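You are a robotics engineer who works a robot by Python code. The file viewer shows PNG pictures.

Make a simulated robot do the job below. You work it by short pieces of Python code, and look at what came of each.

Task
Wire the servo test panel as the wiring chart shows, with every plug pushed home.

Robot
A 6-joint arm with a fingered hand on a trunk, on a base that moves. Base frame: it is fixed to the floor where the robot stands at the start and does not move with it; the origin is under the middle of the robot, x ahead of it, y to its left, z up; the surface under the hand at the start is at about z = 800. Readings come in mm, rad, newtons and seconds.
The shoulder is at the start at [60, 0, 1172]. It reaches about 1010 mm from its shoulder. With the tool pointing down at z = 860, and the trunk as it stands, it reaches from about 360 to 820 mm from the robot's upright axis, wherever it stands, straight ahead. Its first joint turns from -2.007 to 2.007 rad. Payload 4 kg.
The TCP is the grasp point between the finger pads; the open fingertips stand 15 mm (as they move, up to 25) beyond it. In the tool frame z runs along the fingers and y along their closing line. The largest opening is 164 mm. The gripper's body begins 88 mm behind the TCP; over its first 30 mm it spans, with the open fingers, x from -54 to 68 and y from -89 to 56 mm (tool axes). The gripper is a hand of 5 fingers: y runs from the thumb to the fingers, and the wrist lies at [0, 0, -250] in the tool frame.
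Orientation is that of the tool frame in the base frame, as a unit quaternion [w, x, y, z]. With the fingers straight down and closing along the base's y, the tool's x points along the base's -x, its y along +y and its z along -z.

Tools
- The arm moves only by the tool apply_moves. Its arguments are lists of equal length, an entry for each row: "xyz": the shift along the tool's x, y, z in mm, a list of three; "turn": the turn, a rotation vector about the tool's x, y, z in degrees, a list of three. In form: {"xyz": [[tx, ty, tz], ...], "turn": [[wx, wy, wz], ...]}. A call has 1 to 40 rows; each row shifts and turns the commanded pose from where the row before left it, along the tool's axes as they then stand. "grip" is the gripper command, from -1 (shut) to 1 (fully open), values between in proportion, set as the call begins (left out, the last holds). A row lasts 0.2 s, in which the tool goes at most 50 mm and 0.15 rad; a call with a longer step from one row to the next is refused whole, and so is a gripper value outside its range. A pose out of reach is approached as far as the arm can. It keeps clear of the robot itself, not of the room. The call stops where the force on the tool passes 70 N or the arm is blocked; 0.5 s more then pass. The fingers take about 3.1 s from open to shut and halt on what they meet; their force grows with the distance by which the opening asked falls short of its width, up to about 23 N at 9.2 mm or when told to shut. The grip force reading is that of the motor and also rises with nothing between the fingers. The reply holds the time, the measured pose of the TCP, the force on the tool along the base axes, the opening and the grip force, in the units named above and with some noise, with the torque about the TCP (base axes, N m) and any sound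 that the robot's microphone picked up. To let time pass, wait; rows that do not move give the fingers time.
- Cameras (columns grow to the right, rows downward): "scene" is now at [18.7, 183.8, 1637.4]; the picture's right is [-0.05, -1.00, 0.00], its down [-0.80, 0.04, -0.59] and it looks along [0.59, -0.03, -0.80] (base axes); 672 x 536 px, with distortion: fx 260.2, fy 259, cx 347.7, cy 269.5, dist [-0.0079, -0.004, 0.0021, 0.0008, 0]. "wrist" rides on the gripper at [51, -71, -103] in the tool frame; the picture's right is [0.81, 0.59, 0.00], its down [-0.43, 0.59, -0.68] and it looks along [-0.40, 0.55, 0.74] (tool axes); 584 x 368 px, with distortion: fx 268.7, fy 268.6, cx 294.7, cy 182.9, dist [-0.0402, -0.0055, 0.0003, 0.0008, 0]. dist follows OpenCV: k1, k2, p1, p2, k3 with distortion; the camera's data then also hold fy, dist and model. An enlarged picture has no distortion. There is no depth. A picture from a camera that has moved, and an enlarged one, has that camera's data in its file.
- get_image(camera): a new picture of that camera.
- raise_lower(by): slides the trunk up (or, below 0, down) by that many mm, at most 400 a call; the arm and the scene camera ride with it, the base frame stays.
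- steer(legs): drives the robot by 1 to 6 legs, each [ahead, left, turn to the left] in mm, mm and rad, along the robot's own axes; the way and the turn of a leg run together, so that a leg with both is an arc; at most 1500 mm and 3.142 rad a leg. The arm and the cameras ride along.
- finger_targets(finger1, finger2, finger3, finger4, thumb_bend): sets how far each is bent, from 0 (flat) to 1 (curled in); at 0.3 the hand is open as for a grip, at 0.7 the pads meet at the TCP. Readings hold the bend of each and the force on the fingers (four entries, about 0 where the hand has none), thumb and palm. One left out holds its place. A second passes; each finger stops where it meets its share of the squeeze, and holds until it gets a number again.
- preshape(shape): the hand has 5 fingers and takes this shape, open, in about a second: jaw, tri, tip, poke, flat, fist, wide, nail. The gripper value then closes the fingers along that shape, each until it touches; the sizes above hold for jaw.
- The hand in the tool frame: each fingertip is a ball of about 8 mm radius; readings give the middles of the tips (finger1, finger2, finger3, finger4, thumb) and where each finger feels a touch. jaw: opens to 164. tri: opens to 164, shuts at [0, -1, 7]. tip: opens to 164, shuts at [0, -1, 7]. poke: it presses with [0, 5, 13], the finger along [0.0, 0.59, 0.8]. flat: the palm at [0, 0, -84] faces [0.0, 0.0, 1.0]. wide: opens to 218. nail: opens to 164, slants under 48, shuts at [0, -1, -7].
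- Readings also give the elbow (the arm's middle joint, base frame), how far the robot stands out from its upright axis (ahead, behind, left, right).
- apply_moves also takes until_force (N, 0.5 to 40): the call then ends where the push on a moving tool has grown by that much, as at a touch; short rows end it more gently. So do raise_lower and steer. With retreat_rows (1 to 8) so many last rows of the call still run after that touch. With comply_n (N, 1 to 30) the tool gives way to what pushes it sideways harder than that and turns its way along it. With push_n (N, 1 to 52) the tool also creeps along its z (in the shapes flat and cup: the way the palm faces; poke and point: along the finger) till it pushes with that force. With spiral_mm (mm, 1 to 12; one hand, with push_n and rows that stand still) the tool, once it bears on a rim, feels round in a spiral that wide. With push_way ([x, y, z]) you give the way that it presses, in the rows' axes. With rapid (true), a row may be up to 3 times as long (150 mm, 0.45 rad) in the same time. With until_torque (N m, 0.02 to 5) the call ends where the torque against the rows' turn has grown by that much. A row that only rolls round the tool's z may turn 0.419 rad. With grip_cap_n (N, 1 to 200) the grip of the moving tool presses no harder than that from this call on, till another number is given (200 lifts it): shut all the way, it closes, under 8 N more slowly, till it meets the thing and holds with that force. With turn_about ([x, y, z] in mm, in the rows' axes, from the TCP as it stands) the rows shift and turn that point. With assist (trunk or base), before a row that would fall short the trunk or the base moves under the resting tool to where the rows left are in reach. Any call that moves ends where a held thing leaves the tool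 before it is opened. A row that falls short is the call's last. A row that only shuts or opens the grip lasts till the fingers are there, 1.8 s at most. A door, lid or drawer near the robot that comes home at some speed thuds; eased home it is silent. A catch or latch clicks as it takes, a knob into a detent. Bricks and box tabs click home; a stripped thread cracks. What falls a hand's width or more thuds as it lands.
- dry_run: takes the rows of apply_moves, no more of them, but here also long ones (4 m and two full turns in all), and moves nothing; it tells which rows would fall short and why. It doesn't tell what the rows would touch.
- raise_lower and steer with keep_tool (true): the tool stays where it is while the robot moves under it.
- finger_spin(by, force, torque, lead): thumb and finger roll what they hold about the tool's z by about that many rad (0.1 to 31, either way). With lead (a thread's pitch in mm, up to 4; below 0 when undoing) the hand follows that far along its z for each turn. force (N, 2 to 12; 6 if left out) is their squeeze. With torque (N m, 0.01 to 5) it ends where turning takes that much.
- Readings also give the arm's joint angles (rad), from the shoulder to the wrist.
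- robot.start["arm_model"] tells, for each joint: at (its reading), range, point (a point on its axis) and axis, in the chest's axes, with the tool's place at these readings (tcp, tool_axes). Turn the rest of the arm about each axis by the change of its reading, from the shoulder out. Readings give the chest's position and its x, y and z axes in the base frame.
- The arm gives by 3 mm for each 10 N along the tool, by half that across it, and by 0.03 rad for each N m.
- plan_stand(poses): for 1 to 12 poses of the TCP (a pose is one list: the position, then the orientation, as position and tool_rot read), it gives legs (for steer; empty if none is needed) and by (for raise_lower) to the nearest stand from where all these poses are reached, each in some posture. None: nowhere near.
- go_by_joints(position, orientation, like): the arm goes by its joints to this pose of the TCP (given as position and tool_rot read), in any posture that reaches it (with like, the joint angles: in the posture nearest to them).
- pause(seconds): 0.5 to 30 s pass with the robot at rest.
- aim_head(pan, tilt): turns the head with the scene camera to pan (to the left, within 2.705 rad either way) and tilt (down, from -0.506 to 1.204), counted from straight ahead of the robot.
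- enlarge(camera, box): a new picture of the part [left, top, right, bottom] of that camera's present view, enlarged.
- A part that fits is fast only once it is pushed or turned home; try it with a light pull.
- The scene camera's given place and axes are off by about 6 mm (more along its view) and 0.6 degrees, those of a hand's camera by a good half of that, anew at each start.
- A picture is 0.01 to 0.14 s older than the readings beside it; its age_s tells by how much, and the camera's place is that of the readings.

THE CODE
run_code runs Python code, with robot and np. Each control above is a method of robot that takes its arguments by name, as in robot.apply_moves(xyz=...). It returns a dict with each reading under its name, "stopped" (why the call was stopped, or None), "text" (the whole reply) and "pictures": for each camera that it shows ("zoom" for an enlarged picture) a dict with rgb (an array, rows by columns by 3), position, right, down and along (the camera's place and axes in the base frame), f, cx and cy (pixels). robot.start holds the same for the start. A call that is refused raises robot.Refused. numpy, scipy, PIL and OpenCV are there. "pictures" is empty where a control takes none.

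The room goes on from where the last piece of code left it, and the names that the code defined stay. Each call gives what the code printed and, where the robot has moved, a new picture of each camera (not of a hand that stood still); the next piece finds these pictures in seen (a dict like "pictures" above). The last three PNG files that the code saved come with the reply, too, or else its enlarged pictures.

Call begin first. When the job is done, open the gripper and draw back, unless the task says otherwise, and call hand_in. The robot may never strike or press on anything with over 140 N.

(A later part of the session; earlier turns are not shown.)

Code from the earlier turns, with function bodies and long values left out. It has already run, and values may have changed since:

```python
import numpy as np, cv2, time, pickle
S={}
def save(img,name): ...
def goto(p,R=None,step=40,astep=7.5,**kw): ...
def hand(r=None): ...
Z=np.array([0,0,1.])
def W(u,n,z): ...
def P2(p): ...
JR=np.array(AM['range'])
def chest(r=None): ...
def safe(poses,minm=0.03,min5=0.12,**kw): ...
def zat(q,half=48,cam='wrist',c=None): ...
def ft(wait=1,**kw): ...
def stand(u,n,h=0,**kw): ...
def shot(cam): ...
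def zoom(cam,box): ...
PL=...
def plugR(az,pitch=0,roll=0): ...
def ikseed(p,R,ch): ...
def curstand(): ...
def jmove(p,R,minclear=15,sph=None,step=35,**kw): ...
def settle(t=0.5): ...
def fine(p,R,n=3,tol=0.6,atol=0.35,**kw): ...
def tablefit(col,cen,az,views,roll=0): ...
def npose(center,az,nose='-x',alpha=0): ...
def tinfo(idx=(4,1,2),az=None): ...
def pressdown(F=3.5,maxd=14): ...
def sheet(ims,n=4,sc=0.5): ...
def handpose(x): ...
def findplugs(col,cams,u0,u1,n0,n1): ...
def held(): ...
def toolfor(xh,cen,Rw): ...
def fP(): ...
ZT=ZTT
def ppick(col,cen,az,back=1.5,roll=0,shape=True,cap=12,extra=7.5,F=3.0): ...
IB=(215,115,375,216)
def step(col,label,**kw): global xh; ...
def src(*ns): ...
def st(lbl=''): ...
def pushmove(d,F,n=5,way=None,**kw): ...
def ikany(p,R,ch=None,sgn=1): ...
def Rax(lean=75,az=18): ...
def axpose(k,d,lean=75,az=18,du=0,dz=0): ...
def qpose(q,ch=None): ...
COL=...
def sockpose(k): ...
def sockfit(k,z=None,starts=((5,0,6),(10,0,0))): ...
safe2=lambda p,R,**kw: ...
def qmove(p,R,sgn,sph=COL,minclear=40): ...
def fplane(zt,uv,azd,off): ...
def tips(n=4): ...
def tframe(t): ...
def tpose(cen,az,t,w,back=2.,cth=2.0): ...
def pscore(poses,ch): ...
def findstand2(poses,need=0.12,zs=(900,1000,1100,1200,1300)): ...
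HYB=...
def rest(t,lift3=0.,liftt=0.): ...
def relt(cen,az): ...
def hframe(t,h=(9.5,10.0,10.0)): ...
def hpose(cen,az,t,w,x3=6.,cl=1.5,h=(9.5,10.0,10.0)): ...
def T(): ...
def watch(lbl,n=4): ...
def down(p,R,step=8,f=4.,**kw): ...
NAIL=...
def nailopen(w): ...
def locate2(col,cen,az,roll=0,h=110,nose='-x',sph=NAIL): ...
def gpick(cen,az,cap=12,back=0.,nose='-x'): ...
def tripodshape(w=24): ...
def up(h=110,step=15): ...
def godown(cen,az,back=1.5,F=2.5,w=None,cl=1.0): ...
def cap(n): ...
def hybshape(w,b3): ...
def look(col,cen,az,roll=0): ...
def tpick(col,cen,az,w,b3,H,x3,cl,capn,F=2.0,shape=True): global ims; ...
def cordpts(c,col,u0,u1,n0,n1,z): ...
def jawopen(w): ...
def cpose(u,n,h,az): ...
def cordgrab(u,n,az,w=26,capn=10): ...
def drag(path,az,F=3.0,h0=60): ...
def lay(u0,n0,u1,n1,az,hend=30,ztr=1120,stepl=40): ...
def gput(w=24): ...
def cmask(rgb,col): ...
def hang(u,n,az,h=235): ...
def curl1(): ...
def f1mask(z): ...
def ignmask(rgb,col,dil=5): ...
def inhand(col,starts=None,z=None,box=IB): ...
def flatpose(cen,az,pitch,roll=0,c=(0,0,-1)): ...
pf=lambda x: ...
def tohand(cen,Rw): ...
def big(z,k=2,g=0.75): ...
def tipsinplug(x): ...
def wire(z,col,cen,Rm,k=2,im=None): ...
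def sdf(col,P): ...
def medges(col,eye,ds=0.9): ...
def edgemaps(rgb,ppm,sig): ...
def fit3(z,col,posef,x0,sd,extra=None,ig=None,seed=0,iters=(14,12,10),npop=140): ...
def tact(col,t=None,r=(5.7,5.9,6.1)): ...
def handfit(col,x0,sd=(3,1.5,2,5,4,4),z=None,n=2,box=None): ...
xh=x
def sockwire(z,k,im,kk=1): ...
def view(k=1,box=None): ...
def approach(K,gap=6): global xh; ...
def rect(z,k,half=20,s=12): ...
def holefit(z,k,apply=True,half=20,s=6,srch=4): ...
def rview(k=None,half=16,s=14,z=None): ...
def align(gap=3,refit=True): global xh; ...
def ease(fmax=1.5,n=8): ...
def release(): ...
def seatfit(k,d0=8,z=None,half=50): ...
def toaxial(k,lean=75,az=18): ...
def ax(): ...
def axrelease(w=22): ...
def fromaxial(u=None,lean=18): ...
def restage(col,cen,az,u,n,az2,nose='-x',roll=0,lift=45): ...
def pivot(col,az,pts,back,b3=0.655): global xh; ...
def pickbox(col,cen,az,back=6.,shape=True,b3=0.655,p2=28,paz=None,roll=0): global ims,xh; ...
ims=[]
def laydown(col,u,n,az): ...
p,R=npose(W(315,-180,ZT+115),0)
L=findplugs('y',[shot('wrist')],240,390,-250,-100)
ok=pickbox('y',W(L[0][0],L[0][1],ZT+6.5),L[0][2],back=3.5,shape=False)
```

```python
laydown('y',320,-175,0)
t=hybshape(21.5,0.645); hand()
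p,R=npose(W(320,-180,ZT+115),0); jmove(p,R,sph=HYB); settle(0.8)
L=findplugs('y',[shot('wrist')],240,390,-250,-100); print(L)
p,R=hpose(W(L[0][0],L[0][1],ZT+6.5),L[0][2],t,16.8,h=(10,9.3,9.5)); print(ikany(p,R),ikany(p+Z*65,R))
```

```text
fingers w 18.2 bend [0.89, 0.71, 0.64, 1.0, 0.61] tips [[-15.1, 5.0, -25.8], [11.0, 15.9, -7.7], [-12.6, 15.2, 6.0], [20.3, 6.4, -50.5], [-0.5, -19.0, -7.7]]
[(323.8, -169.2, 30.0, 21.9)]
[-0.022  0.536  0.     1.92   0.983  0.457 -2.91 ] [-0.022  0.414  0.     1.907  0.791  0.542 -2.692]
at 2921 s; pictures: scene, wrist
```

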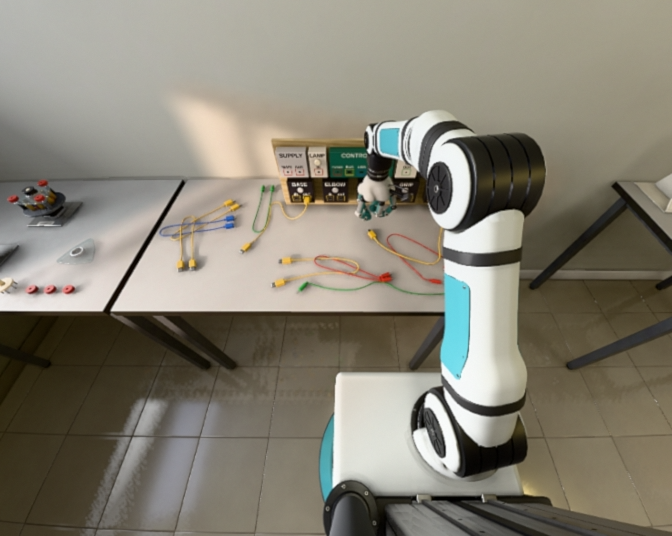

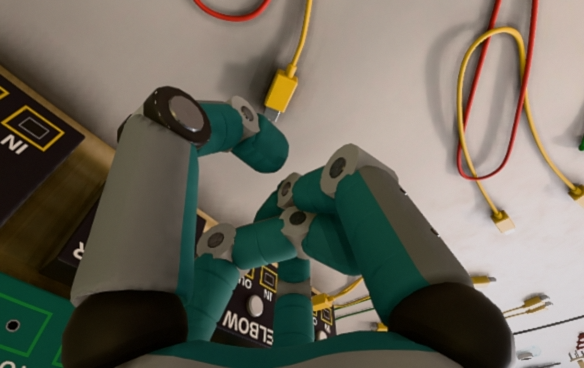

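```python
ft(finger3=0.66,wait=0.5); hand()
ok=tpick('y',W(L[0][0],L[0][1],ZT+6.5),L[0][2],0,0,(10.0,9.3,9.5),10.5,-0.3,9,shape=False)
if ok:
    t=np.array(S['r']['fingertips']); F=hframe(t,(10,9.3,9.5)); x0=tohand(S['p']+S['R']@(t[2]+F@[-10.5,-14.4,-3]),S['R']@F)
    xh,c=handfit('y',x0); ims[1]=S['ov']; print(x0.round(1),xh.round(1),c,tipsinplug(xh))
sheet(ims,3,0.7)
```

```text
fingers w 18.7 bend [0.89, 0.71, 0.66, 1.0, 0.59] tips [[-14.7, 4.7, -27.3], [11.0, 15.9, -7.7], [-9.9, 12.3, 6.1], [21.5, 6.9, -51.1], [0.0, -17.2, -8.5]]
pitch 33.5 [[-11.9, -32.2, 0.5], [-25.3, -0.0, -0.2]]
table pose [ 323.1 -169.9   28.4] 45.3
Traceback (most recent call last):
  File "code213", line 2, in <module>
    ok=tpick('y',W(L[0][0],L[0][1],ZT+6.5),L[0][2],0,0,(10.0,9.3,9.5),10.5,-0.3,9,shape=False)
  File "code166", line 6, in tpick
    p,R=hpose(cen,az,t,Wd,h=H); jmove(p+Z*65,R,sph=HYB); settle(0.8); cen,az=look(col,cen,az); S['last']=(cen,az)
                                                                             ~~~~^^^^^^^^^^^^
  File "code164", line 7, in look
    if not 0.3<cost<45 or np.linalg.norm(cen-c0)>22: raise Exception('bad fit')
                                                     ^^^^^^^^^^^^^^^^^^^^^^^^^^
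Exception: bad fit
at 2926 s; pictures: scene, wrist, 3288_zoom.png
```

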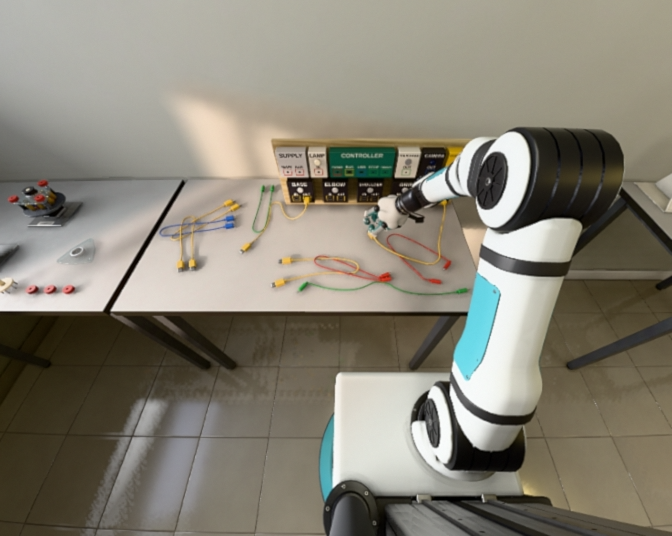

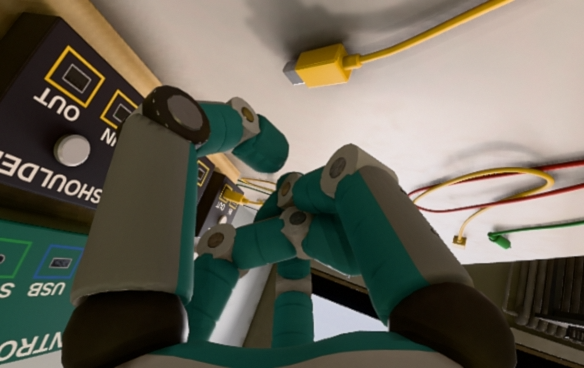

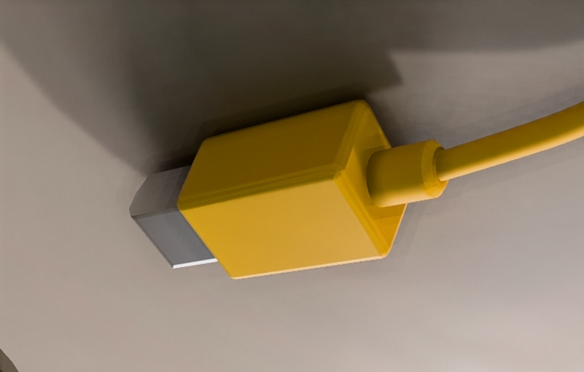

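```python
def look(col,cen,az,roll=0):
    z=zat(cen,72); c0=cen.copy(); h=(PL[col]['H'] if roll==0 else PL[col]['W'])/2
    for k in range(2):
        x,cost,(cen,Rm)=tablefit(col,cen,az,[z],roll); az=x[2]
        if cost<12: break
    pf=lambda x:(W(x[0],x[1],ZT+h+x[3]),plugR(x[2],0,roll))
    x2,c2=fit3(z,col,pf,np.r_[x,0],[1.2,1.2,3.5,0.4],None,ignmask(z['rgb'],col,7) if col!='g' else None,iters=(6,6,5),npop=60)
    cen,Rm=pf(x2); S['ov']=wire(z,col,cen,Rm,k=1); print('table pose',x.round(1),round(cost,1),x2.round(1),round(c2,1))
    if cost<0.3 or c2>-12 or np.linalg.norm(cen-c0)>22: raise Exception('bad fit')
    return cen,x2[2]
def locate2(col,cen,az,roll=0,h=110,nose='-x',sph=NAIL):
    p,R=npose(np.r_[cen[:2],ZT+h],az,nose); jmove(p,R,sph=sph,minclear=8); settle(0.8); return look(col,cen,az,roll)
def tfit(col,x3=10.5):
    global xh
    t=np.array(S['r']['fingertips']); F=hframe(t,(10,9.3,9.5)); x0=tohand(S['p']+S['R']@(t[2]+F@[-x3,-PL[col]['W']/2-6,-3]),S['R']@F)
    xh,c=handfit(col,x0,sd=(3,1.5,2.2,5,5,5)); print('x0',x0.round(1),'xh',xh.round(1),round(c,1),tipsinplug(xh)); return S['ov']
ok=tpick('y',W(323.1,-169.9,ZT+6.5),28.4,0,0,(10.0,9.3,9.5),10.5,-0.3,9,shape=False)
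if ok: ims[1]=tfit('y')
sheet(ims,3,0.7)
```

```text
pitch 33.5 [[-12.0, -33.5, 0.5], [-25.3, -0.0, -0.2]]
table pose [ 324.9 -169.    28.1] 50.0 [ 322.5 -168.5   29.2   -1.6] -40.6
Traceback (most recent call last):
  File "code214", line 17, in <module>
    ok=tpick('y',W(323.1,-169.9,ZT+6.5),28.4,0,0,(10.0,9.3,9.5),10.5,-0.3,9,shape=False)
  File "code166", line 8, in tpick
    safe([(p+Z*35,R)]); down(p+Z*10,R); fine(p+Z*9,R,tol=0.45)
    ~~~~^^^^^^^^^^^^^^
  File "code19", line 3, in safe
    if m<minm or m5<min5: raise Exception(f'path bad: margin {m} j5 {m5} q {q}')
                          ^^^^^^^^^^^^^^^^^^^^^^^^^^^^^^^^^^^^^^^^^^^^^^^^^^^^^^
Exception: path bad: margin -0.03 j5 0.58 q [ 0.015  0.509  0.     1.888  1.045  0.585 -3.036]
at 2927 s; pictures: scene, wrist, 3293_zoom.png
```

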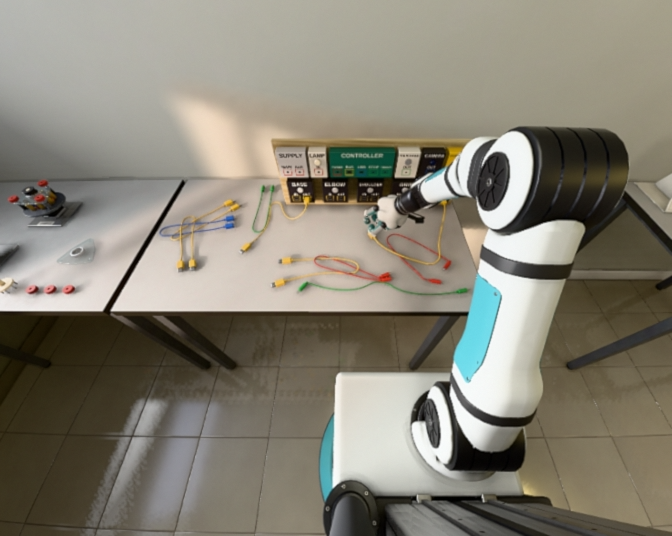

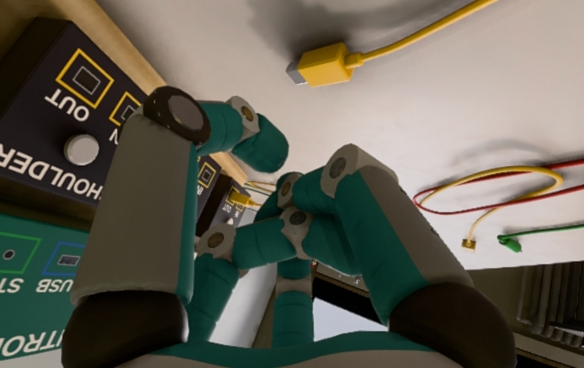

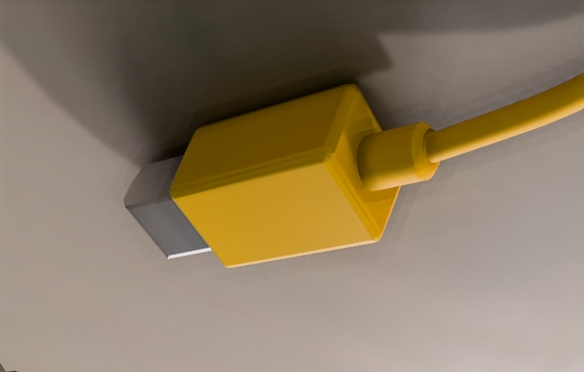

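```python
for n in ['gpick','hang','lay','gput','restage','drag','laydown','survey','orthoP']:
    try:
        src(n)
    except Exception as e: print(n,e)
c=shot('scene'); save(big(c,2),'a.png'); w=shot('wrist'); save(big(w,2),'b.png')
```

```text
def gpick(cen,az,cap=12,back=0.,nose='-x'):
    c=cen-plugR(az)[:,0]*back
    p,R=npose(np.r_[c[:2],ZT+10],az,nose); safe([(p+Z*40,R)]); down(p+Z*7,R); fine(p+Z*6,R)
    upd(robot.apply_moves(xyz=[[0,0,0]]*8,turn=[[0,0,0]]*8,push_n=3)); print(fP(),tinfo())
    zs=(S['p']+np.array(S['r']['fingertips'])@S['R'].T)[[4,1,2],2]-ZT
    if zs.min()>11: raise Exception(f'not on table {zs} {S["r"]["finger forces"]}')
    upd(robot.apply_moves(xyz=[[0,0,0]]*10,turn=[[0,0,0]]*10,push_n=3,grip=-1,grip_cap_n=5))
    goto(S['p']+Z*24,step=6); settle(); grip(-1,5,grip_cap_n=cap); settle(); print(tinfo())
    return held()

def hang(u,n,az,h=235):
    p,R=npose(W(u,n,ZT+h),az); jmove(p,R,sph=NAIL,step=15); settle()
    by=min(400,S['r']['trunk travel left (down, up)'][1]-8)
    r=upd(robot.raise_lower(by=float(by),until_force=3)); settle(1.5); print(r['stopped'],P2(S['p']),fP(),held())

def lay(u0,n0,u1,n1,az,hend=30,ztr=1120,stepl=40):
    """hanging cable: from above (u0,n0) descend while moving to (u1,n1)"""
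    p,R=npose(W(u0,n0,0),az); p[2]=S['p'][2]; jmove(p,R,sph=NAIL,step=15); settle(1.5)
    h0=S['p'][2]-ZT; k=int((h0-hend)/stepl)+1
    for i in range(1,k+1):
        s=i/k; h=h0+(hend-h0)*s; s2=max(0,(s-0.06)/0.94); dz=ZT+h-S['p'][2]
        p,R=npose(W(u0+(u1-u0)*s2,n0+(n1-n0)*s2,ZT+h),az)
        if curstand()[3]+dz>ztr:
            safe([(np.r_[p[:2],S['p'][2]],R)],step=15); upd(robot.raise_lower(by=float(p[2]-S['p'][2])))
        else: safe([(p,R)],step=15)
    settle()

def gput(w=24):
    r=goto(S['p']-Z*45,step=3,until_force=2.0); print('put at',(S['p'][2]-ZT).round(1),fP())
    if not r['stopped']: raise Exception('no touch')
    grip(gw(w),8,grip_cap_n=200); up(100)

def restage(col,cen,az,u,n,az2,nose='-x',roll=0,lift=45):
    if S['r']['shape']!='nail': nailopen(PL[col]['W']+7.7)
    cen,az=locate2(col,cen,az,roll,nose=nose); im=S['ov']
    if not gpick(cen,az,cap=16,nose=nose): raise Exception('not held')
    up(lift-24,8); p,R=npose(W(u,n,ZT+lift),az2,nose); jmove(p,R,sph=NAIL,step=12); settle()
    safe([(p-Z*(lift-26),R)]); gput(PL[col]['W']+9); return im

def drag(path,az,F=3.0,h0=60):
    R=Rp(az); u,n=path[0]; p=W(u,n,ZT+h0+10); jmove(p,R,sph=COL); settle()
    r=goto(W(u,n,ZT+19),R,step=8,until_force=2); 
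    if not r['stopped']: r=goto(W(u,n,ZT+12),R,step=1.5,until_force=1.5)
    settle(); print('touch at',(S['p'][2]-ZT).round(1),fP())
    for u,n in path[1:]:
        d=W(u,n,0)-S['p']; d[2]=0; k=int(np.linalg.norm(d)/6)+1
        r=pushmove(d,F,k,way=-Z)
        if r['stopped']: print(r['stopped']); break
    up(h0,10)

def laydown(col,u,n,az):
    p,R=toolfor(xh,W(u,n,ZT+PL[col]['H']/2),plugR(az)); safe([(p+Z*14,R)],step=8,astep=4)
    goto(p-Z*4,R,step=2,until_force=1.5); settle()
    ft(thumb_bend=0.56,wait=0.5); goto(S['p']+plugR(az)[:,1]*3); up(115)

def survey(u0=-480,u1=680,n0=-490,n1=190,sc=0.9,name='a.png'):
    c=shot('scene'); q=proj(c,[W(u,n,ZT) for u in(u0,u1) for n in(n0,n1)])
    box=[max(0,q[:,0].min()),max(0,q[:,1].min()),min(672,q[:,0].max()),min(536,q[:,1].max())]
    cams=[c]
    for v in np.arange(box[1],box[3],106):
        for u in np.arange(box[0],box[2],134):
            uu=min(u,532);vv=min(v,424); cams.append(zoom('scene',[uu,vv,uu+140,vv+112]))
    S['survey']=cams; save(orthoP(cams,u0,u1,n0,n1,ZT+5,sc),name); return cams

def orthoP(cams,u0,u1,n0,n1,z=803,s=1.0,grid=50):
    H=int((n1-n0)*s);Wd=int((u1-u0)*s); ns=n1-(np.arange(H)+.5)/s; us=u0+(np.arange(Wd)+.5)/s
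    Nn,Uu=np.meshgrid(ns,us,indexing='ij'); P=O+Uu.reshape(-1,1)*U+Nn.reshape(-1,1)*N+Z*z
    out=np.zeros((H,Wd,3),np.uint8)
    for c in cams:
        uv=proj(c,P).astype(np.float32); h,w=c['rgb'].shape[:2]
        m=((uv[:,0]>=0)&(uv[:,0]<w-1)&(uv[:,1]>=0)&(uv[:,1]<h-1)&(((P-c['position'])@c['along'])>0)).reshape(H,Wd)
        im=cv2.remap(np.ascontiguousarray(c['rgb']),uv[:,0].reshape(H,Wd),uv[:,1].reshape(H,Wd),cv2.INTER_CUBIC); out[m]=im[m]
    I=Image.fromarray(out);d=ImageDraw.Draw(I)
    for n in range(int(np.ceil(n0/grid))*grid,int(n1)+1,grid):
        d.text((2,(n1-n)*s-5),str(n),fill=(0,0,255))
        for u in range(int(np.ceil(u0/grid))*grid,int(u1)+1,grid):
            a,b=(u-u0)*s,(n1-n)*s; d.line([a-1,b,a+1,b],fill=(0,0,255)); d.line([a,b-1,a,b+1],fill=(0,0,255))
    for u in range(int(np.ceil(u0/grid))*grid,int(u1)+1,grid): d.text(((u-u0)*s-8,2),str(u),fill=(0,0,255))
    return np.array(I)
at 2927 s; pictures: a.png, b.png
```

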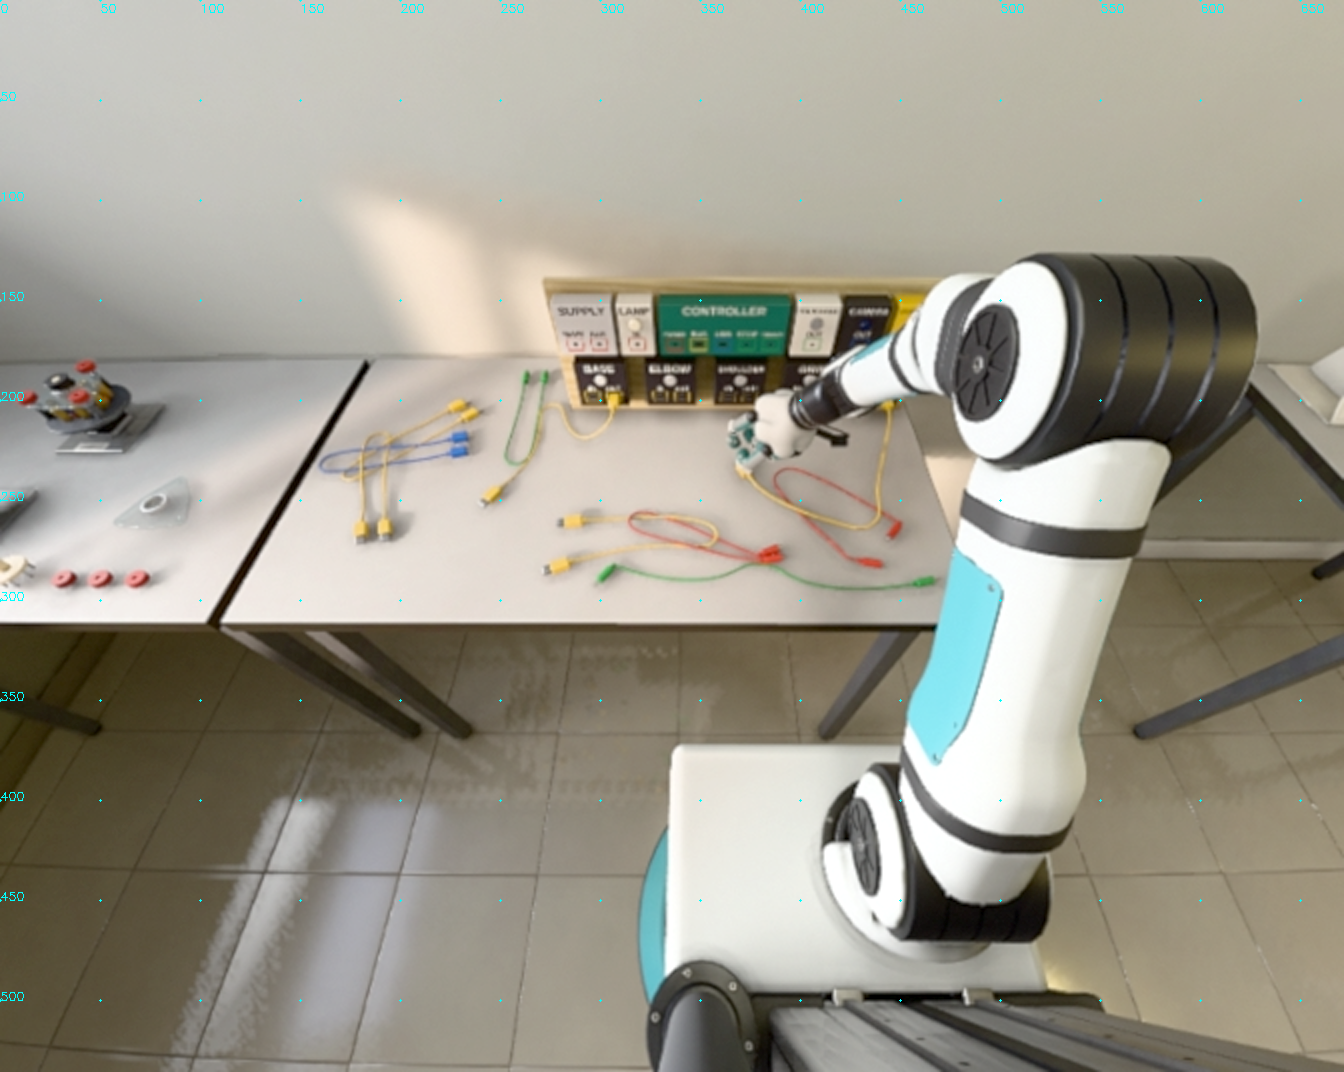

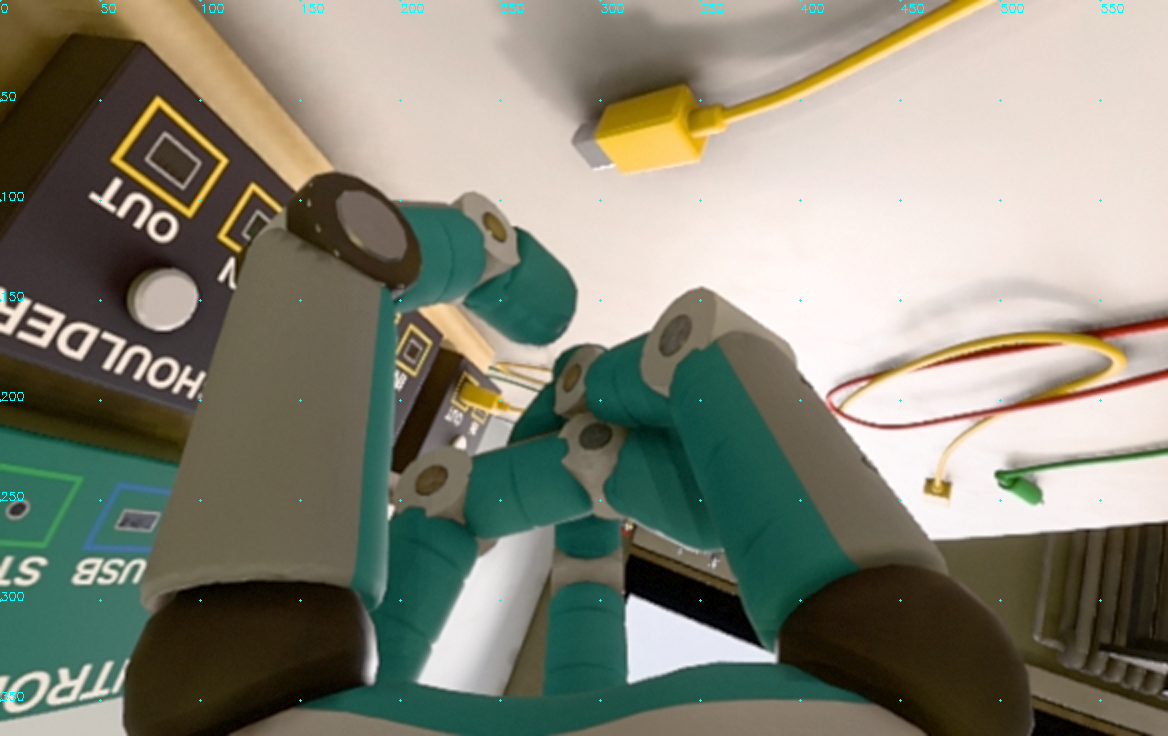

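```python
print(JR.round(2)); print('HYB',HYB.round(0).tolist()); print('COL',COL.round(0).tolist()); print('NAIL',NAIL.round(0).tolist())
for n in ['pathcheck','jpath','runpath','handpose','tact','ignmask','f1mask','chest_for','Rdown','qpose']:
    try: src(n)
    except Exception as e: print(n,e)
def Ry_(az,phi):
    # nose along -y side; tool z tilted phi from vertical toward the nose direction
    Pm=plugR(az); a,l,u=Pm.T; ph=np.radians(phi); z=-u*np.cos(ph)+a*np.sin(ph); y=-(a*np.cos(ph)+u*np.sin(ph)); return np.c_[np.cross(y,z),y,z]
ch=chest()
for az in range(-180,180,20):
    q=ikany(W(400,-230,ZT+8),Ry_(az,28),ch,1); print(az,None if q is None else q.round(2))
for du in (-200,0,200):
  for lean in (45,60,75,90):
    for sg in (1,-1):
        q=ikany(W(427+du,-60,860),Ry_(0,lean),ch,sg)
        if q is not None: print('ax',du,lean,sg,q.round(2))
```

```text
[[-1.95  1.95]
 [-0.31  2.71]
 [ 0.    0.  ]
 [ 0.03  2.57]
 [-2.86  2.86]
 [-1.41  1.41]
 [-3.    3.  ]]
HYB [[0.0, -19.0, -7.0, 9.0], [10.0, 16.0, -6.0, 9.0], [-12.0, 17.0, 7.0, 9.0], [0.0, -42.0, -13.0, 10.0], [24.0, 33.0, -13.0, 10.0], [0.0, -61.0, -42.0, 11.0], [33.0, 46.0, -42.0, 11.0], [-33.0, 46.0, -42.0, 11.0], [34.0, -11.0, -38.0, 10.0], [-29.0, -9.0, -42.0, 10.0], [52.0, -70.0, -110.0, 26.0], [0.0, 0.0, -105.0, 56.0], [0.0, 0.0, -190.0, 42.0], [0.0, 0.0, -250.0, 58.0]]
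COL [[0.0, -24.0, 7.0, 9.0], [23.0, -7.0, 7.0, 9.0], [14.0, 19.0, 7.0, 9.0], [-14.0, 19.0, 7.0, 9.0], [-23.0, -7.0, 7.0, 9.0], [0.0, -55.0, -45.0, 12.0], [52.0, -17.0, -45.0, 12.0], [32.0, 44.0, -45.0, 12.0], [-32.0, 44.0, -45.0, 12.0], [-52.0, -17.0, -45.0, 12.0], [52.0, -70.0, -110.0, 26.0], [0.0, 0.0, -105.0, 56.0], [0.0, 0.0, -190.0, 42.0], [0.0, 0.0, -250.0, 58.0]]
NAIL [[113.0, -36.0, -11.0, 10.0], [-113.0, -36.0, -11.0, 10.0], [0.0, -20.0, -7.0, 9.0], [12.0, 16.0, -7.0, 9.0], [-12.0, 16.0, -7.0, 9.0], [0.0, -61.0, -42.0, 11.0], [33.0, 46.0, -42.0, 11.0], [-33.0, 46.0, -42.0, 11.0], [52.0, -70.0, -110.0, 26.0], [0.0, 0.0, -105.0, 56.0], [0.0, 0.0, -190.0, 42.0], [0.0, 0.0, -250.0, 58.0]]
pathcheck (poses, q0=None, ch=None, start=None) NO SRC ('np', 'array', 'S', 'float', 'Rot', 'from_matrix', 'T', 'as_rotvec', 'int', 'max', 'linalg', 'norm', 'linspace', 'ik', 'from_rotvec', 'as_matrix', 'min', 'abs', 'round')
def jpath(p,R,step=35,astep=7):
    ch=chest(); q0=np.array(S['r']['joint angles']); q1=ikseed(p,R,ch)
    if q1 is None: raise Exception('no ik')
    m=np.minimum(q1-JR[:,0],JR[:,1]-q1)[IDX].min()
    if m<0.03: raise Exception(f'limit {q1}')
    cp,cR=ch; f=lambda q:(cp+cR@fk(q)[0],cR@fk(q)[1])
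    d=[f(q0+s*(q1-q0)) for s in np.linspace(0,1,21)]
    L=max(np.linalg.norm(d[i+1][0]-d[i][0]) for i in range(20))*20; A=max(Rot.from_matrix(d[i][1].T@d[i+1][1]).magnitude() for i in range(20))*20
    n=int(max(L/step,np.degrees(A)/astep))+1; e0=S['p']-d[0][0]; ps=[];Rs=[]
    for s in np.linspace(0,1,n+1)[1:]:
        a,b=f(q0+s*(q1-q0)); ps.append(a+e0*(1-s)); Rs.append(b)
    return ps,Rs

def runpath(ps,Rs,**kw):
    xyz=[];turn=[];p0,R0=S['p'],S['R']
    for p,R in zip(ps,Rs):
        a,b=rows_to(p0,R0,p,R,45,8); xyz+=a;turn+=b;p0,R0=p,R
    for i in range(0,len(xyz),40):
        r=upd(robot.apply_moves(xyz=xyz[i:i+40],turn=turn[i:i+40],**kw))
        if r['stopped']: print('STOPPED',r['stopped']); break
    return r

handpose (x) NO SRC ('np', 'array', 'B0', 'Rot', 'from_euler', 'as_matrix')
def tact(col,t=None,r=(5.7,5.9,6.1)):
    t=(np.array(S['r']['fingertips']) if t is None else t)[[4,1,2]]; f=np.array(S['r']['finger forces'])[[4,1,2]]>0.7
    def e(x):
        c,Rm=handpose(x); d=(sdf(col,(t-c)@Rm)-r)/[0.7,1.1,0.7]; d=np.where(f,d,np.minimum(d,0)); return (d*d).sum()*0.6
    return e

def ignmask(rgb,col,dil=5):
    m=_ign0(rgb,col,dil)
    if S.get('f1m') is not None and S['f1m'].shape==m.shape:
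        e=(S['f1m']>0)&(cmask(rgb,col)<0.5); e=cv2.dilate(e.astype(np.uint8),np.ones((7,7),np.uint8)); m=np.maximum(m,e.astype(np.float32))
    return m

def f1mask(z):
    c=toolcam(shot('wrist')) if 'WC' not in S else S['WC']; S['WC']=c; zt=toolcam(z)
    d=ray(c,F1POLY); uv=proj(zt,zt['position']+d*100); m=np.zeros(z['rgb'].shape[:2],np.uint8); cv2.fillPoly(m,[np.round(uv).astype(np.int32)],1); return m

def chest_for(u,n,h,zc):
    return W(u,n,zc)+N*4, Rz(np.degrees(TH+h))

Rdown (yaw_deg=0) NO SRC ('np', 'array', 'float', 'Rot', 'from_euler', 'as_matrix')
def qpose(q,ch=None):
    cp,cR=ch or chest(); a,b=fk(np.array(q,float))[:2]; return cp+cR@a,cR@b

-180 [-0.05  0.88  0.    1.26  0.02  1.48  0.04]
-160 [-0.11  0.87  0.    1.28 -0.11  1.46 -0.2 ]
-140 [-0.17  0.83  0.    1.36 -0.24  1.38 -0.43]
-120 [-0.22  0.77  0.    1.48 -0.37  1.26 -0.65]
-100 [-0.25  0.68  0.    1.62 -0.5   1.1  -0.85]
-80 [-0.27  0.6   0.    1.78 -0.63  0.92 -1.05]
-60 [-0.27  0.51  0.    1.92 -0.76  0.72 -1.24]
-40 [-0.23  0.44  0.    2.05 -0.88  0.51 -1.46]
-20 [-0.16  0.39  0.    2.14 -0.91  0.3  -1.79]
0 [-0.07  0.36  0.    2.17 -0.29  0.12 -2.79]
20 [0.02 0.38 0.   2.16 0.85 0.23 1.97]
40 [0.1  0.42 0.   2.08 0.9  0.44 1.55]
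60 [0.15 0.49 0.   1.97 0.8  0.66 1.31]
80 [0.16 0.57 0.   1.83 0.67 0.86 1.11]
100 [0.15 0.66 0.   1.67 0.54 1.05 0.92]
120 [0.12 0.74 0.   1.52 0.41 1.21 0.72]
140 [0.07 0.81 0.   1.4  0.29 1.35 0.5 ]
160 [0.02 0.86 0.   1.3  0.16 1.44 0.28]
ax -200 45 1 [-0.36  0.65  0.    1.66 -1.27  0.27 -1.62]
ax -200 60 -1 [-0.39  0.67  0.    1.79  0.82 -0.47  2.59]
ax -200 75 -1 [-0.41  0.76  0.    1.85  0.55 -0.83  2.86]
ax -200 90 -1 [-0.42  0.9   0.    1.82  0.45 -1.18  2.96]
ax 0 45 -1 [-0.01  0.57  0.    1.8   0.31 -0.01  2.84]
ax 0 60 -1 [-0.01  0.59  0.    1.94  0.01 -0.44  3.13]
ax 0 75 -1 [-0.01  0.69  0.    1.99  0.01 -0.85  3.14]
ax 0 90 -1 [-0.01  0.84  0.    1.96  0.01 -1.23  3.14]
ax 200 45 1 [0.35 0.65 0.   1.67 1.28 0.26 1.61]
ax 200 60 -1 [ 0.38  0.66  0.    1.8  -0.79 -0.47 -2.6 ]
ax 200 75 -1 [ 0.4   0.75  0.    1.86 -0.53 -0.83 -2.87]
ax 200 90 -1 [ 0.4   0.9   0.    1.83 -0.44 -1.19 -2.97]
at 2927 s; pictures: none, as the robot has not moved
```

```python
K='GRIP_IN'; S['holding']=False
up(90)
stand(170,-830,0); print(curstand(),P2(S['p']))
nailopen(36); print(S['r']['bend'],S['r']['fingertips'])
for k in range(5):
    ft(finger1=0.62,finger4=0.62,wait=0.5); print(S['r']['bend'],S['r']['fingertips'])
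    if min(S['r']['bend'][0],S['r']['bend'][3])>0.6: break
for b in (0.64,0.65,0.66):
    ft(finger1=b,finger4=b,wait=0.5); print(b,S['r']['bend'],S['r']['fingertips'],S['r']['finger forces'])
save(big(shot('wrist'),2),'a.png')
```

```text
(np.float64(171.20204624083718), np.float64(-832.1552584151742), np.float64(0.00168399324947216), 1022.2) [  65.995 -174.059  961.4  ]
[0.0, 0.67, 0.67, 0.0, 0.55] [[113.3, -36.2, -11.4], [15.1, 21.6, -7.7], [-14.6, 20.9, -7.6], [-112.5, -37.5, -11.1], [0.2, -25.8, -8.1]]
[0.45, 0.67, 0.67, 0.45, 0.53] [[54.1, -16.9, 14.3], [15.1, 21.6, -7.7], [-14.6, 20.9, -7.6], [-54.8, -18.7, 13.8], [-0.2, -25.5, -6.3]]
[0.62, 0.67, 0.67, 0.62, 0.52] [[22.9, -8.4, 5.5], [15.1, 21.6, -7.7], [-14.6, 20.9, -7.6], [-22.4, -8.2, 5.9], [-0.5, -25.7, -8.4]]
0.64 [0.64, 0.67, 0.67, 0.64, 0.52] [[18.5, -7.6, 5.8], [15.1, 21.6, -7.7], [-14.6, 20.9, -7.6], [-19.9, -6.5, 7.3], [-0.5, -25.7, -8.4]] [0.0, 0.1, 0.1, 0.0, 0.0, 0.0]
0.65 [0.65, 0.67, 0.67, 0.65, 0.52] [[18.5, -6.2, 5.8], [15.1, 21.6, -7.7], [-14.6, 20.9, -7.6], [-17.8, -6.6, 6.2], [-0.5, -25.7, -8.4]] [0.0, 0.1, 0.1, 0.0, 0.1, 0.0]
0.66 [0.66, 0.67, 0.67, 0.66, 0.52] [[16.4, -5.1, 5.5], [15.1, 21.6, -7.7], [-14.6, 20.9, -7.6], [-16.0, -4.8, 7.3], [-0.5, -25.7, -8.4]] [0.1, 0.0, 0.0, 0.0, 0.1, 0.1]
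at 2948 s; pictures: scene, wrist, a.png
```

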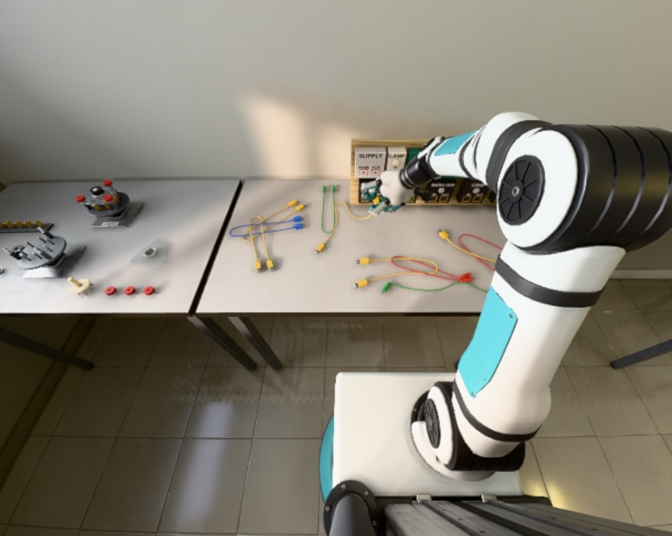

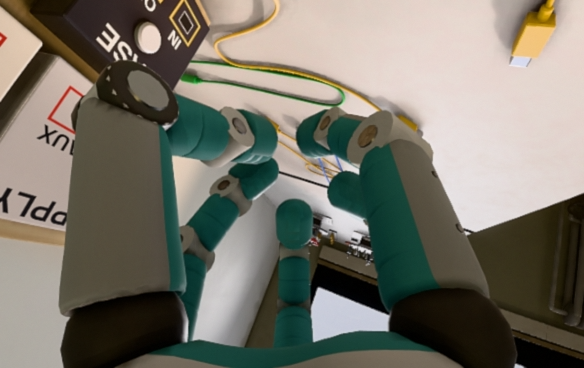

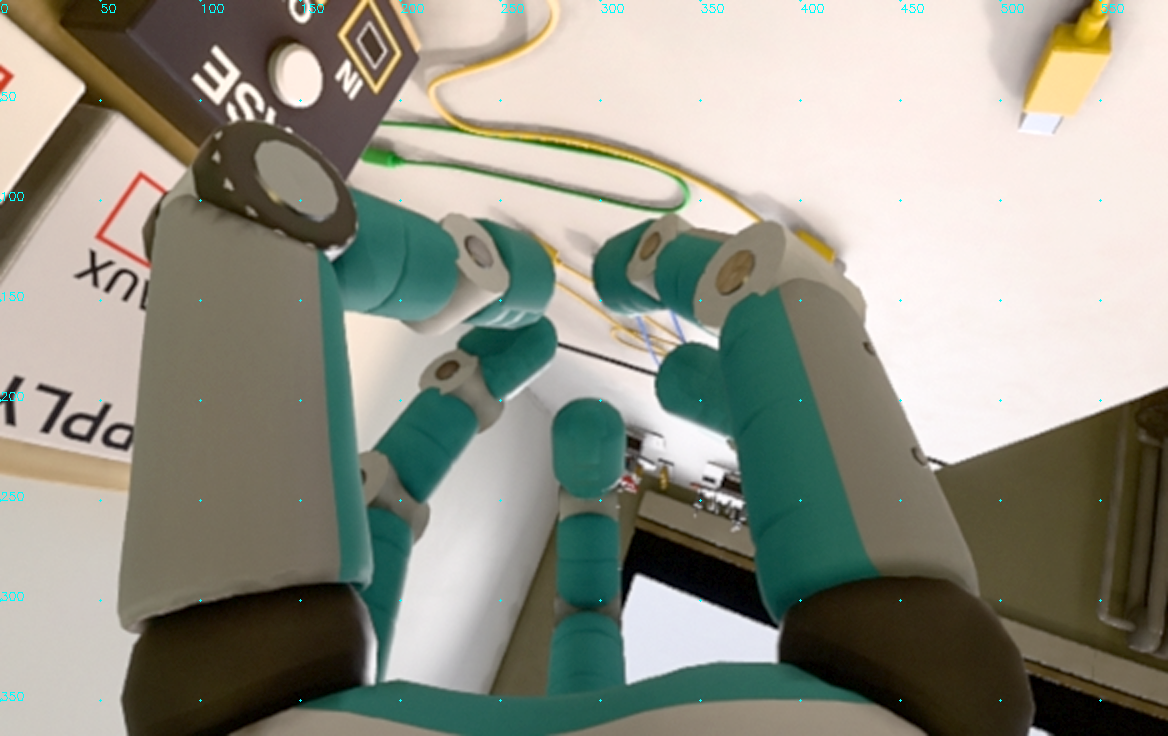

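```python
import inspect
YS=np.array([[20,-7,6,9],[-20,-7,6,9],[15,21,-8,9],[-15,21,-8,9],[0,-26,-8,9],[26,36,-13,10],[-26,36,-13,10],[0,-46,-13,10],[0,-61,-42,11],[33,46,-42,11],[-33,46,-42,11],[52,-17,-42,12],[-52,-17,-42,12],[52,-70,-110,26],[0,0,-105,56],[0,0,-190,42],[0,0,-250,58]],float)
PC=np.array([0,-5.5,6.])
def ypose(cen,az,phi=20,back=5,h=9.5):
    R=Ry_(az,phi); c=np.r_[(cen-plugR(az)[:,0]*back)[:2],ZT+h]; return c-R@PC,R
def relt5(cen,az):
    tp=S['p']+np.array(S['r']['fingertips'])@S['R'].T; return ((tp-np.r_[cen[:2],ZT])@plugR(az)).round(1).tolist()
def hs():
    r=S['r']; t=r.get('touch') or [None]*5
    return f"b{r['bend']} f{r['finger forces'][:5]} tips{r['fingertips']} touch{[None if a is None else np.round(np.array(a)-b,1).tolist() for a,b in zip(t,r['fingertips'])]}"
ft(finger1=0.63,finger4=0.63,wait=0.5); print(hs())
cen,az=S['last']; print(P2(cen),az)
p,R=ypose(cen,az); print(ikseed(p+Z*70,R,chest()), S['r']['joint angles'])
jmove(p+Z*70,R,sph=YS); settle(0.8); print(S['r']['joint angles'])
save(big(shot('wrist'),2),'a.png')
```

```text
b[0.63, 0.67, 0.67, 0.63, 0.52] f[0.0, 0.1, 0.0, 0.0, 0.0] tips[[22.4, -7.1, 6.0], [15.1, 21.6, -7.7], [-14.6, 20.9, -7.6], [-20.6, -6.7, 6.2], [-0.5, -25.7, -8.4]] touch[None, None, None, None, None]
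[ 322.475 -168.461  804.625] 29.18828052400892
[0.36  0.481 0.    1.699 0.386 0.77  2.015] [0.017, 0.295, 0.0, 1.847, 0.78, 0.735, -2.697]
[0.363, 0.483, 0.0, 1.695, 0.387, 0.775, 2.009]
at 2958 s; pictures: scene, wrist, a.png
```

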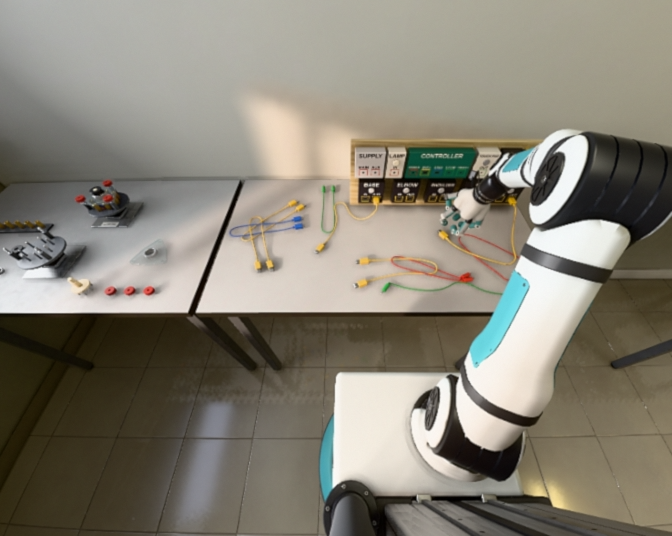

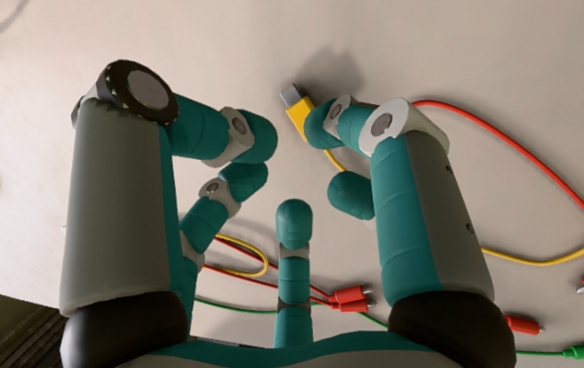

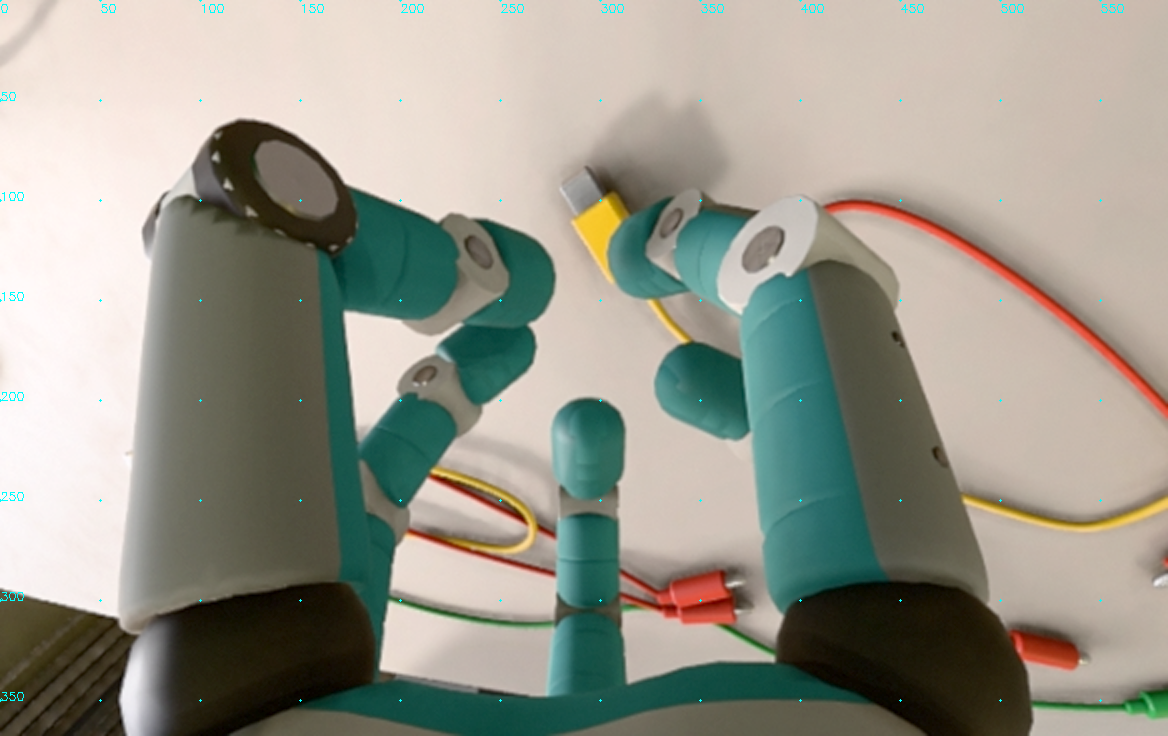

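```python
def yview(cen,az,phi=20):
    p,R=ypose(cen,az,phi); Pm=plugR(az); return p+Z*70-Pm[:,1]*12-Pm[:,0]*22,R
p,R=yview(cen,az); safe([(p,R)]); settle(0.8)
cen,az=look('y',cen,az); ims=[S['ov']]; S['last']=(cen,az); print(P2(cen),az)
p,R=ypose(cen,az); safe([(p+Z*35,R)]); down(p+Z*10,R); print(fine(p+Z*9,R,tol=0.45)); ims.append(shot('wrist')['rgb'])
pressdown(2.0); print('down',relt5(cen,az),fP(),hs())
ims.append(shot('wrist')['rgb']); BOX2=[215,85,375,186]; ims.append(zoom('wrist',BOX2)['rgb']); sheet(ims,2,1)
```

```text
table pose [ 323.4 -168.2   28.6] 9.9 [ 323.3 -168.2   28.9   -0. ] -56.0
[ 323.33  -168.248  806.162] 28.91329759291084
(np.float64(1.1072987375493932), np.float64(0.19939316074683608))
down [[-3.4, -21.0, 10.5], [-35.4, -15.5, 14.4], [-34.6, 14.2, 14.5], [-4.0, 20.2, 11.1], [8.8, 0.1, 31.3]] [-0.   4.5 -0.4] b[0.63, 0.67, 0.67, 0.63, 0.52] f[2.6, 0.1, 0.1, 1.1, 0.0] tips[[20.6, -7.0, 7.0], [15.1, 21.6, -7.7], [-14.6, 20.9, -7.6], [-20.6, -6.7, 6.2], [-0.5, -25.7, -8.4]] touch[[-0.1, 4.7, 8.6], None, None, [-0.7, 4.6, 10.1], None]
at 2972 s; pictures: scene, wrist, a.png
```

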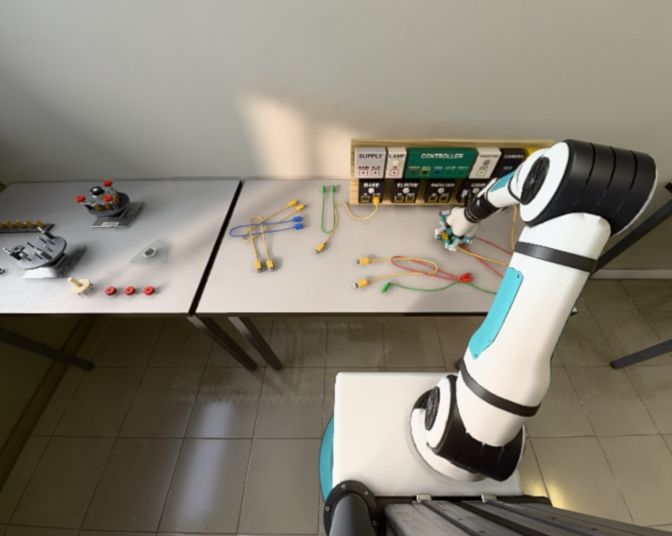

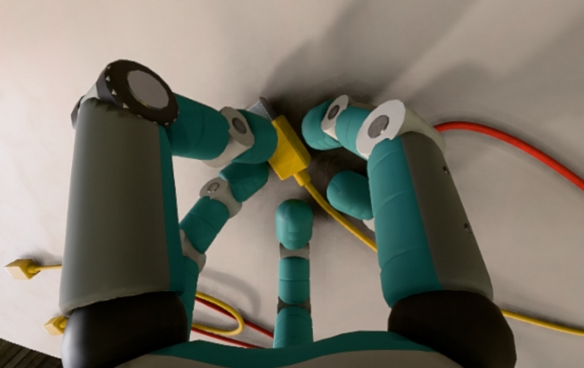

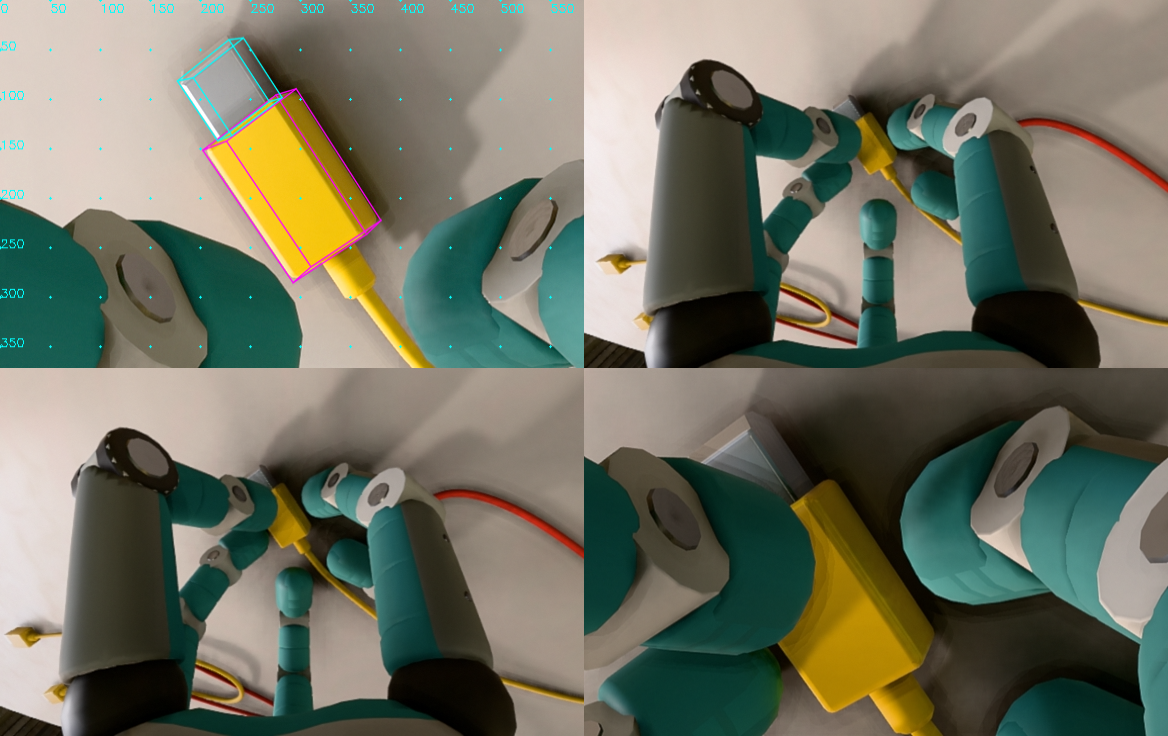

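```python
cap(200); ims=[]
goto(S['p']+Z*0.6); settle(); print(fP())
ft(finger1=0.70,finger4=0.70,wait=0.5); print('shut',relt5(cen,az),fP(),hs()); ims.append(zoom('wrist',BOX2)['rgb'])
ft(finger1=0.72,finger4=0.72,wait=0.5); print('shut',relt5(cen,az),fP(),hs()); ims.append(zoom('wrist',BOX2)['rgb'])
up(14,4); print('up',fP(),hs()); ims.append(zoom('wrist',BOX2)['rgb']); ims.append(shot('wrist')['rgb']); sheet(ims,2,1)
```

```text
[ 0.7  7.1 -1. ]
shut [[-4.9, -16.3, 10.6], [-36.3, -15.3, 16.2], [-35.6, 14.4, 16.4], [-4.4, 15.7, 9.9], [7.9, 0.3, 33.1]] [-0.2  7.6 -0.5] b[0.65, 0.67, 0.67, 0.65, 0.52] f[3.6, 0.0, 0.0, 4.2, 0.0] tips[[16.1, -6.0, 8.4], [15.1, 21.6, -7.7], [-14.6, 20.9, -7.6], [-15.9, -6.2, 9.2], [-0.5, -25.7, -8.4]] touch[[1.0, 4.9, 8.0], None, None, [-0.2, 4.9, 7.5], None]
shut [[-3.9, -15.5, 10.9], [-34.6, -16.3, 17.5], [-33.9, 13.4, 17.6], [-3.3, 13.1, 11.2], [9.6, -0.7, 34.4]] [-0.5  8.8  0.7] b[0.65, 0.67, 0.67, 0.65, 0.52] f[8.4, 0.0, 0.0, 8.0, 0.0] tips[[14.2, -4.9, 9.1], [15.1, 21.6, -7.7], [-14.6, 20.9, -7.6], [-14.4, -5.6, 9.0], [-0.5, -25.7, -8.4]] touch[[-1.9, 3.3, 3.6], None, None, [3.1, 2.2, 5.3], None]
up [ 0.  -0.3 -0.1] b[0.66, 0.67, 0.67, 0.65, 0.52] f[2.6, 0.0, 0.0, 2.7, 0.0] tips[[13.5, -2.3, 9.0], [15.1, 21.6, -7.7], [-14.6, 20.9, -7.6], [-15.4, -2.7, 9.0], [-0.5, -25.7, -8.4]] touch[[-5.2, -1.3, -0.2], None, None, [6.4, -0.9, 0.6], None]
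at 2979 s; pictures: scene, wrist, a.png
```

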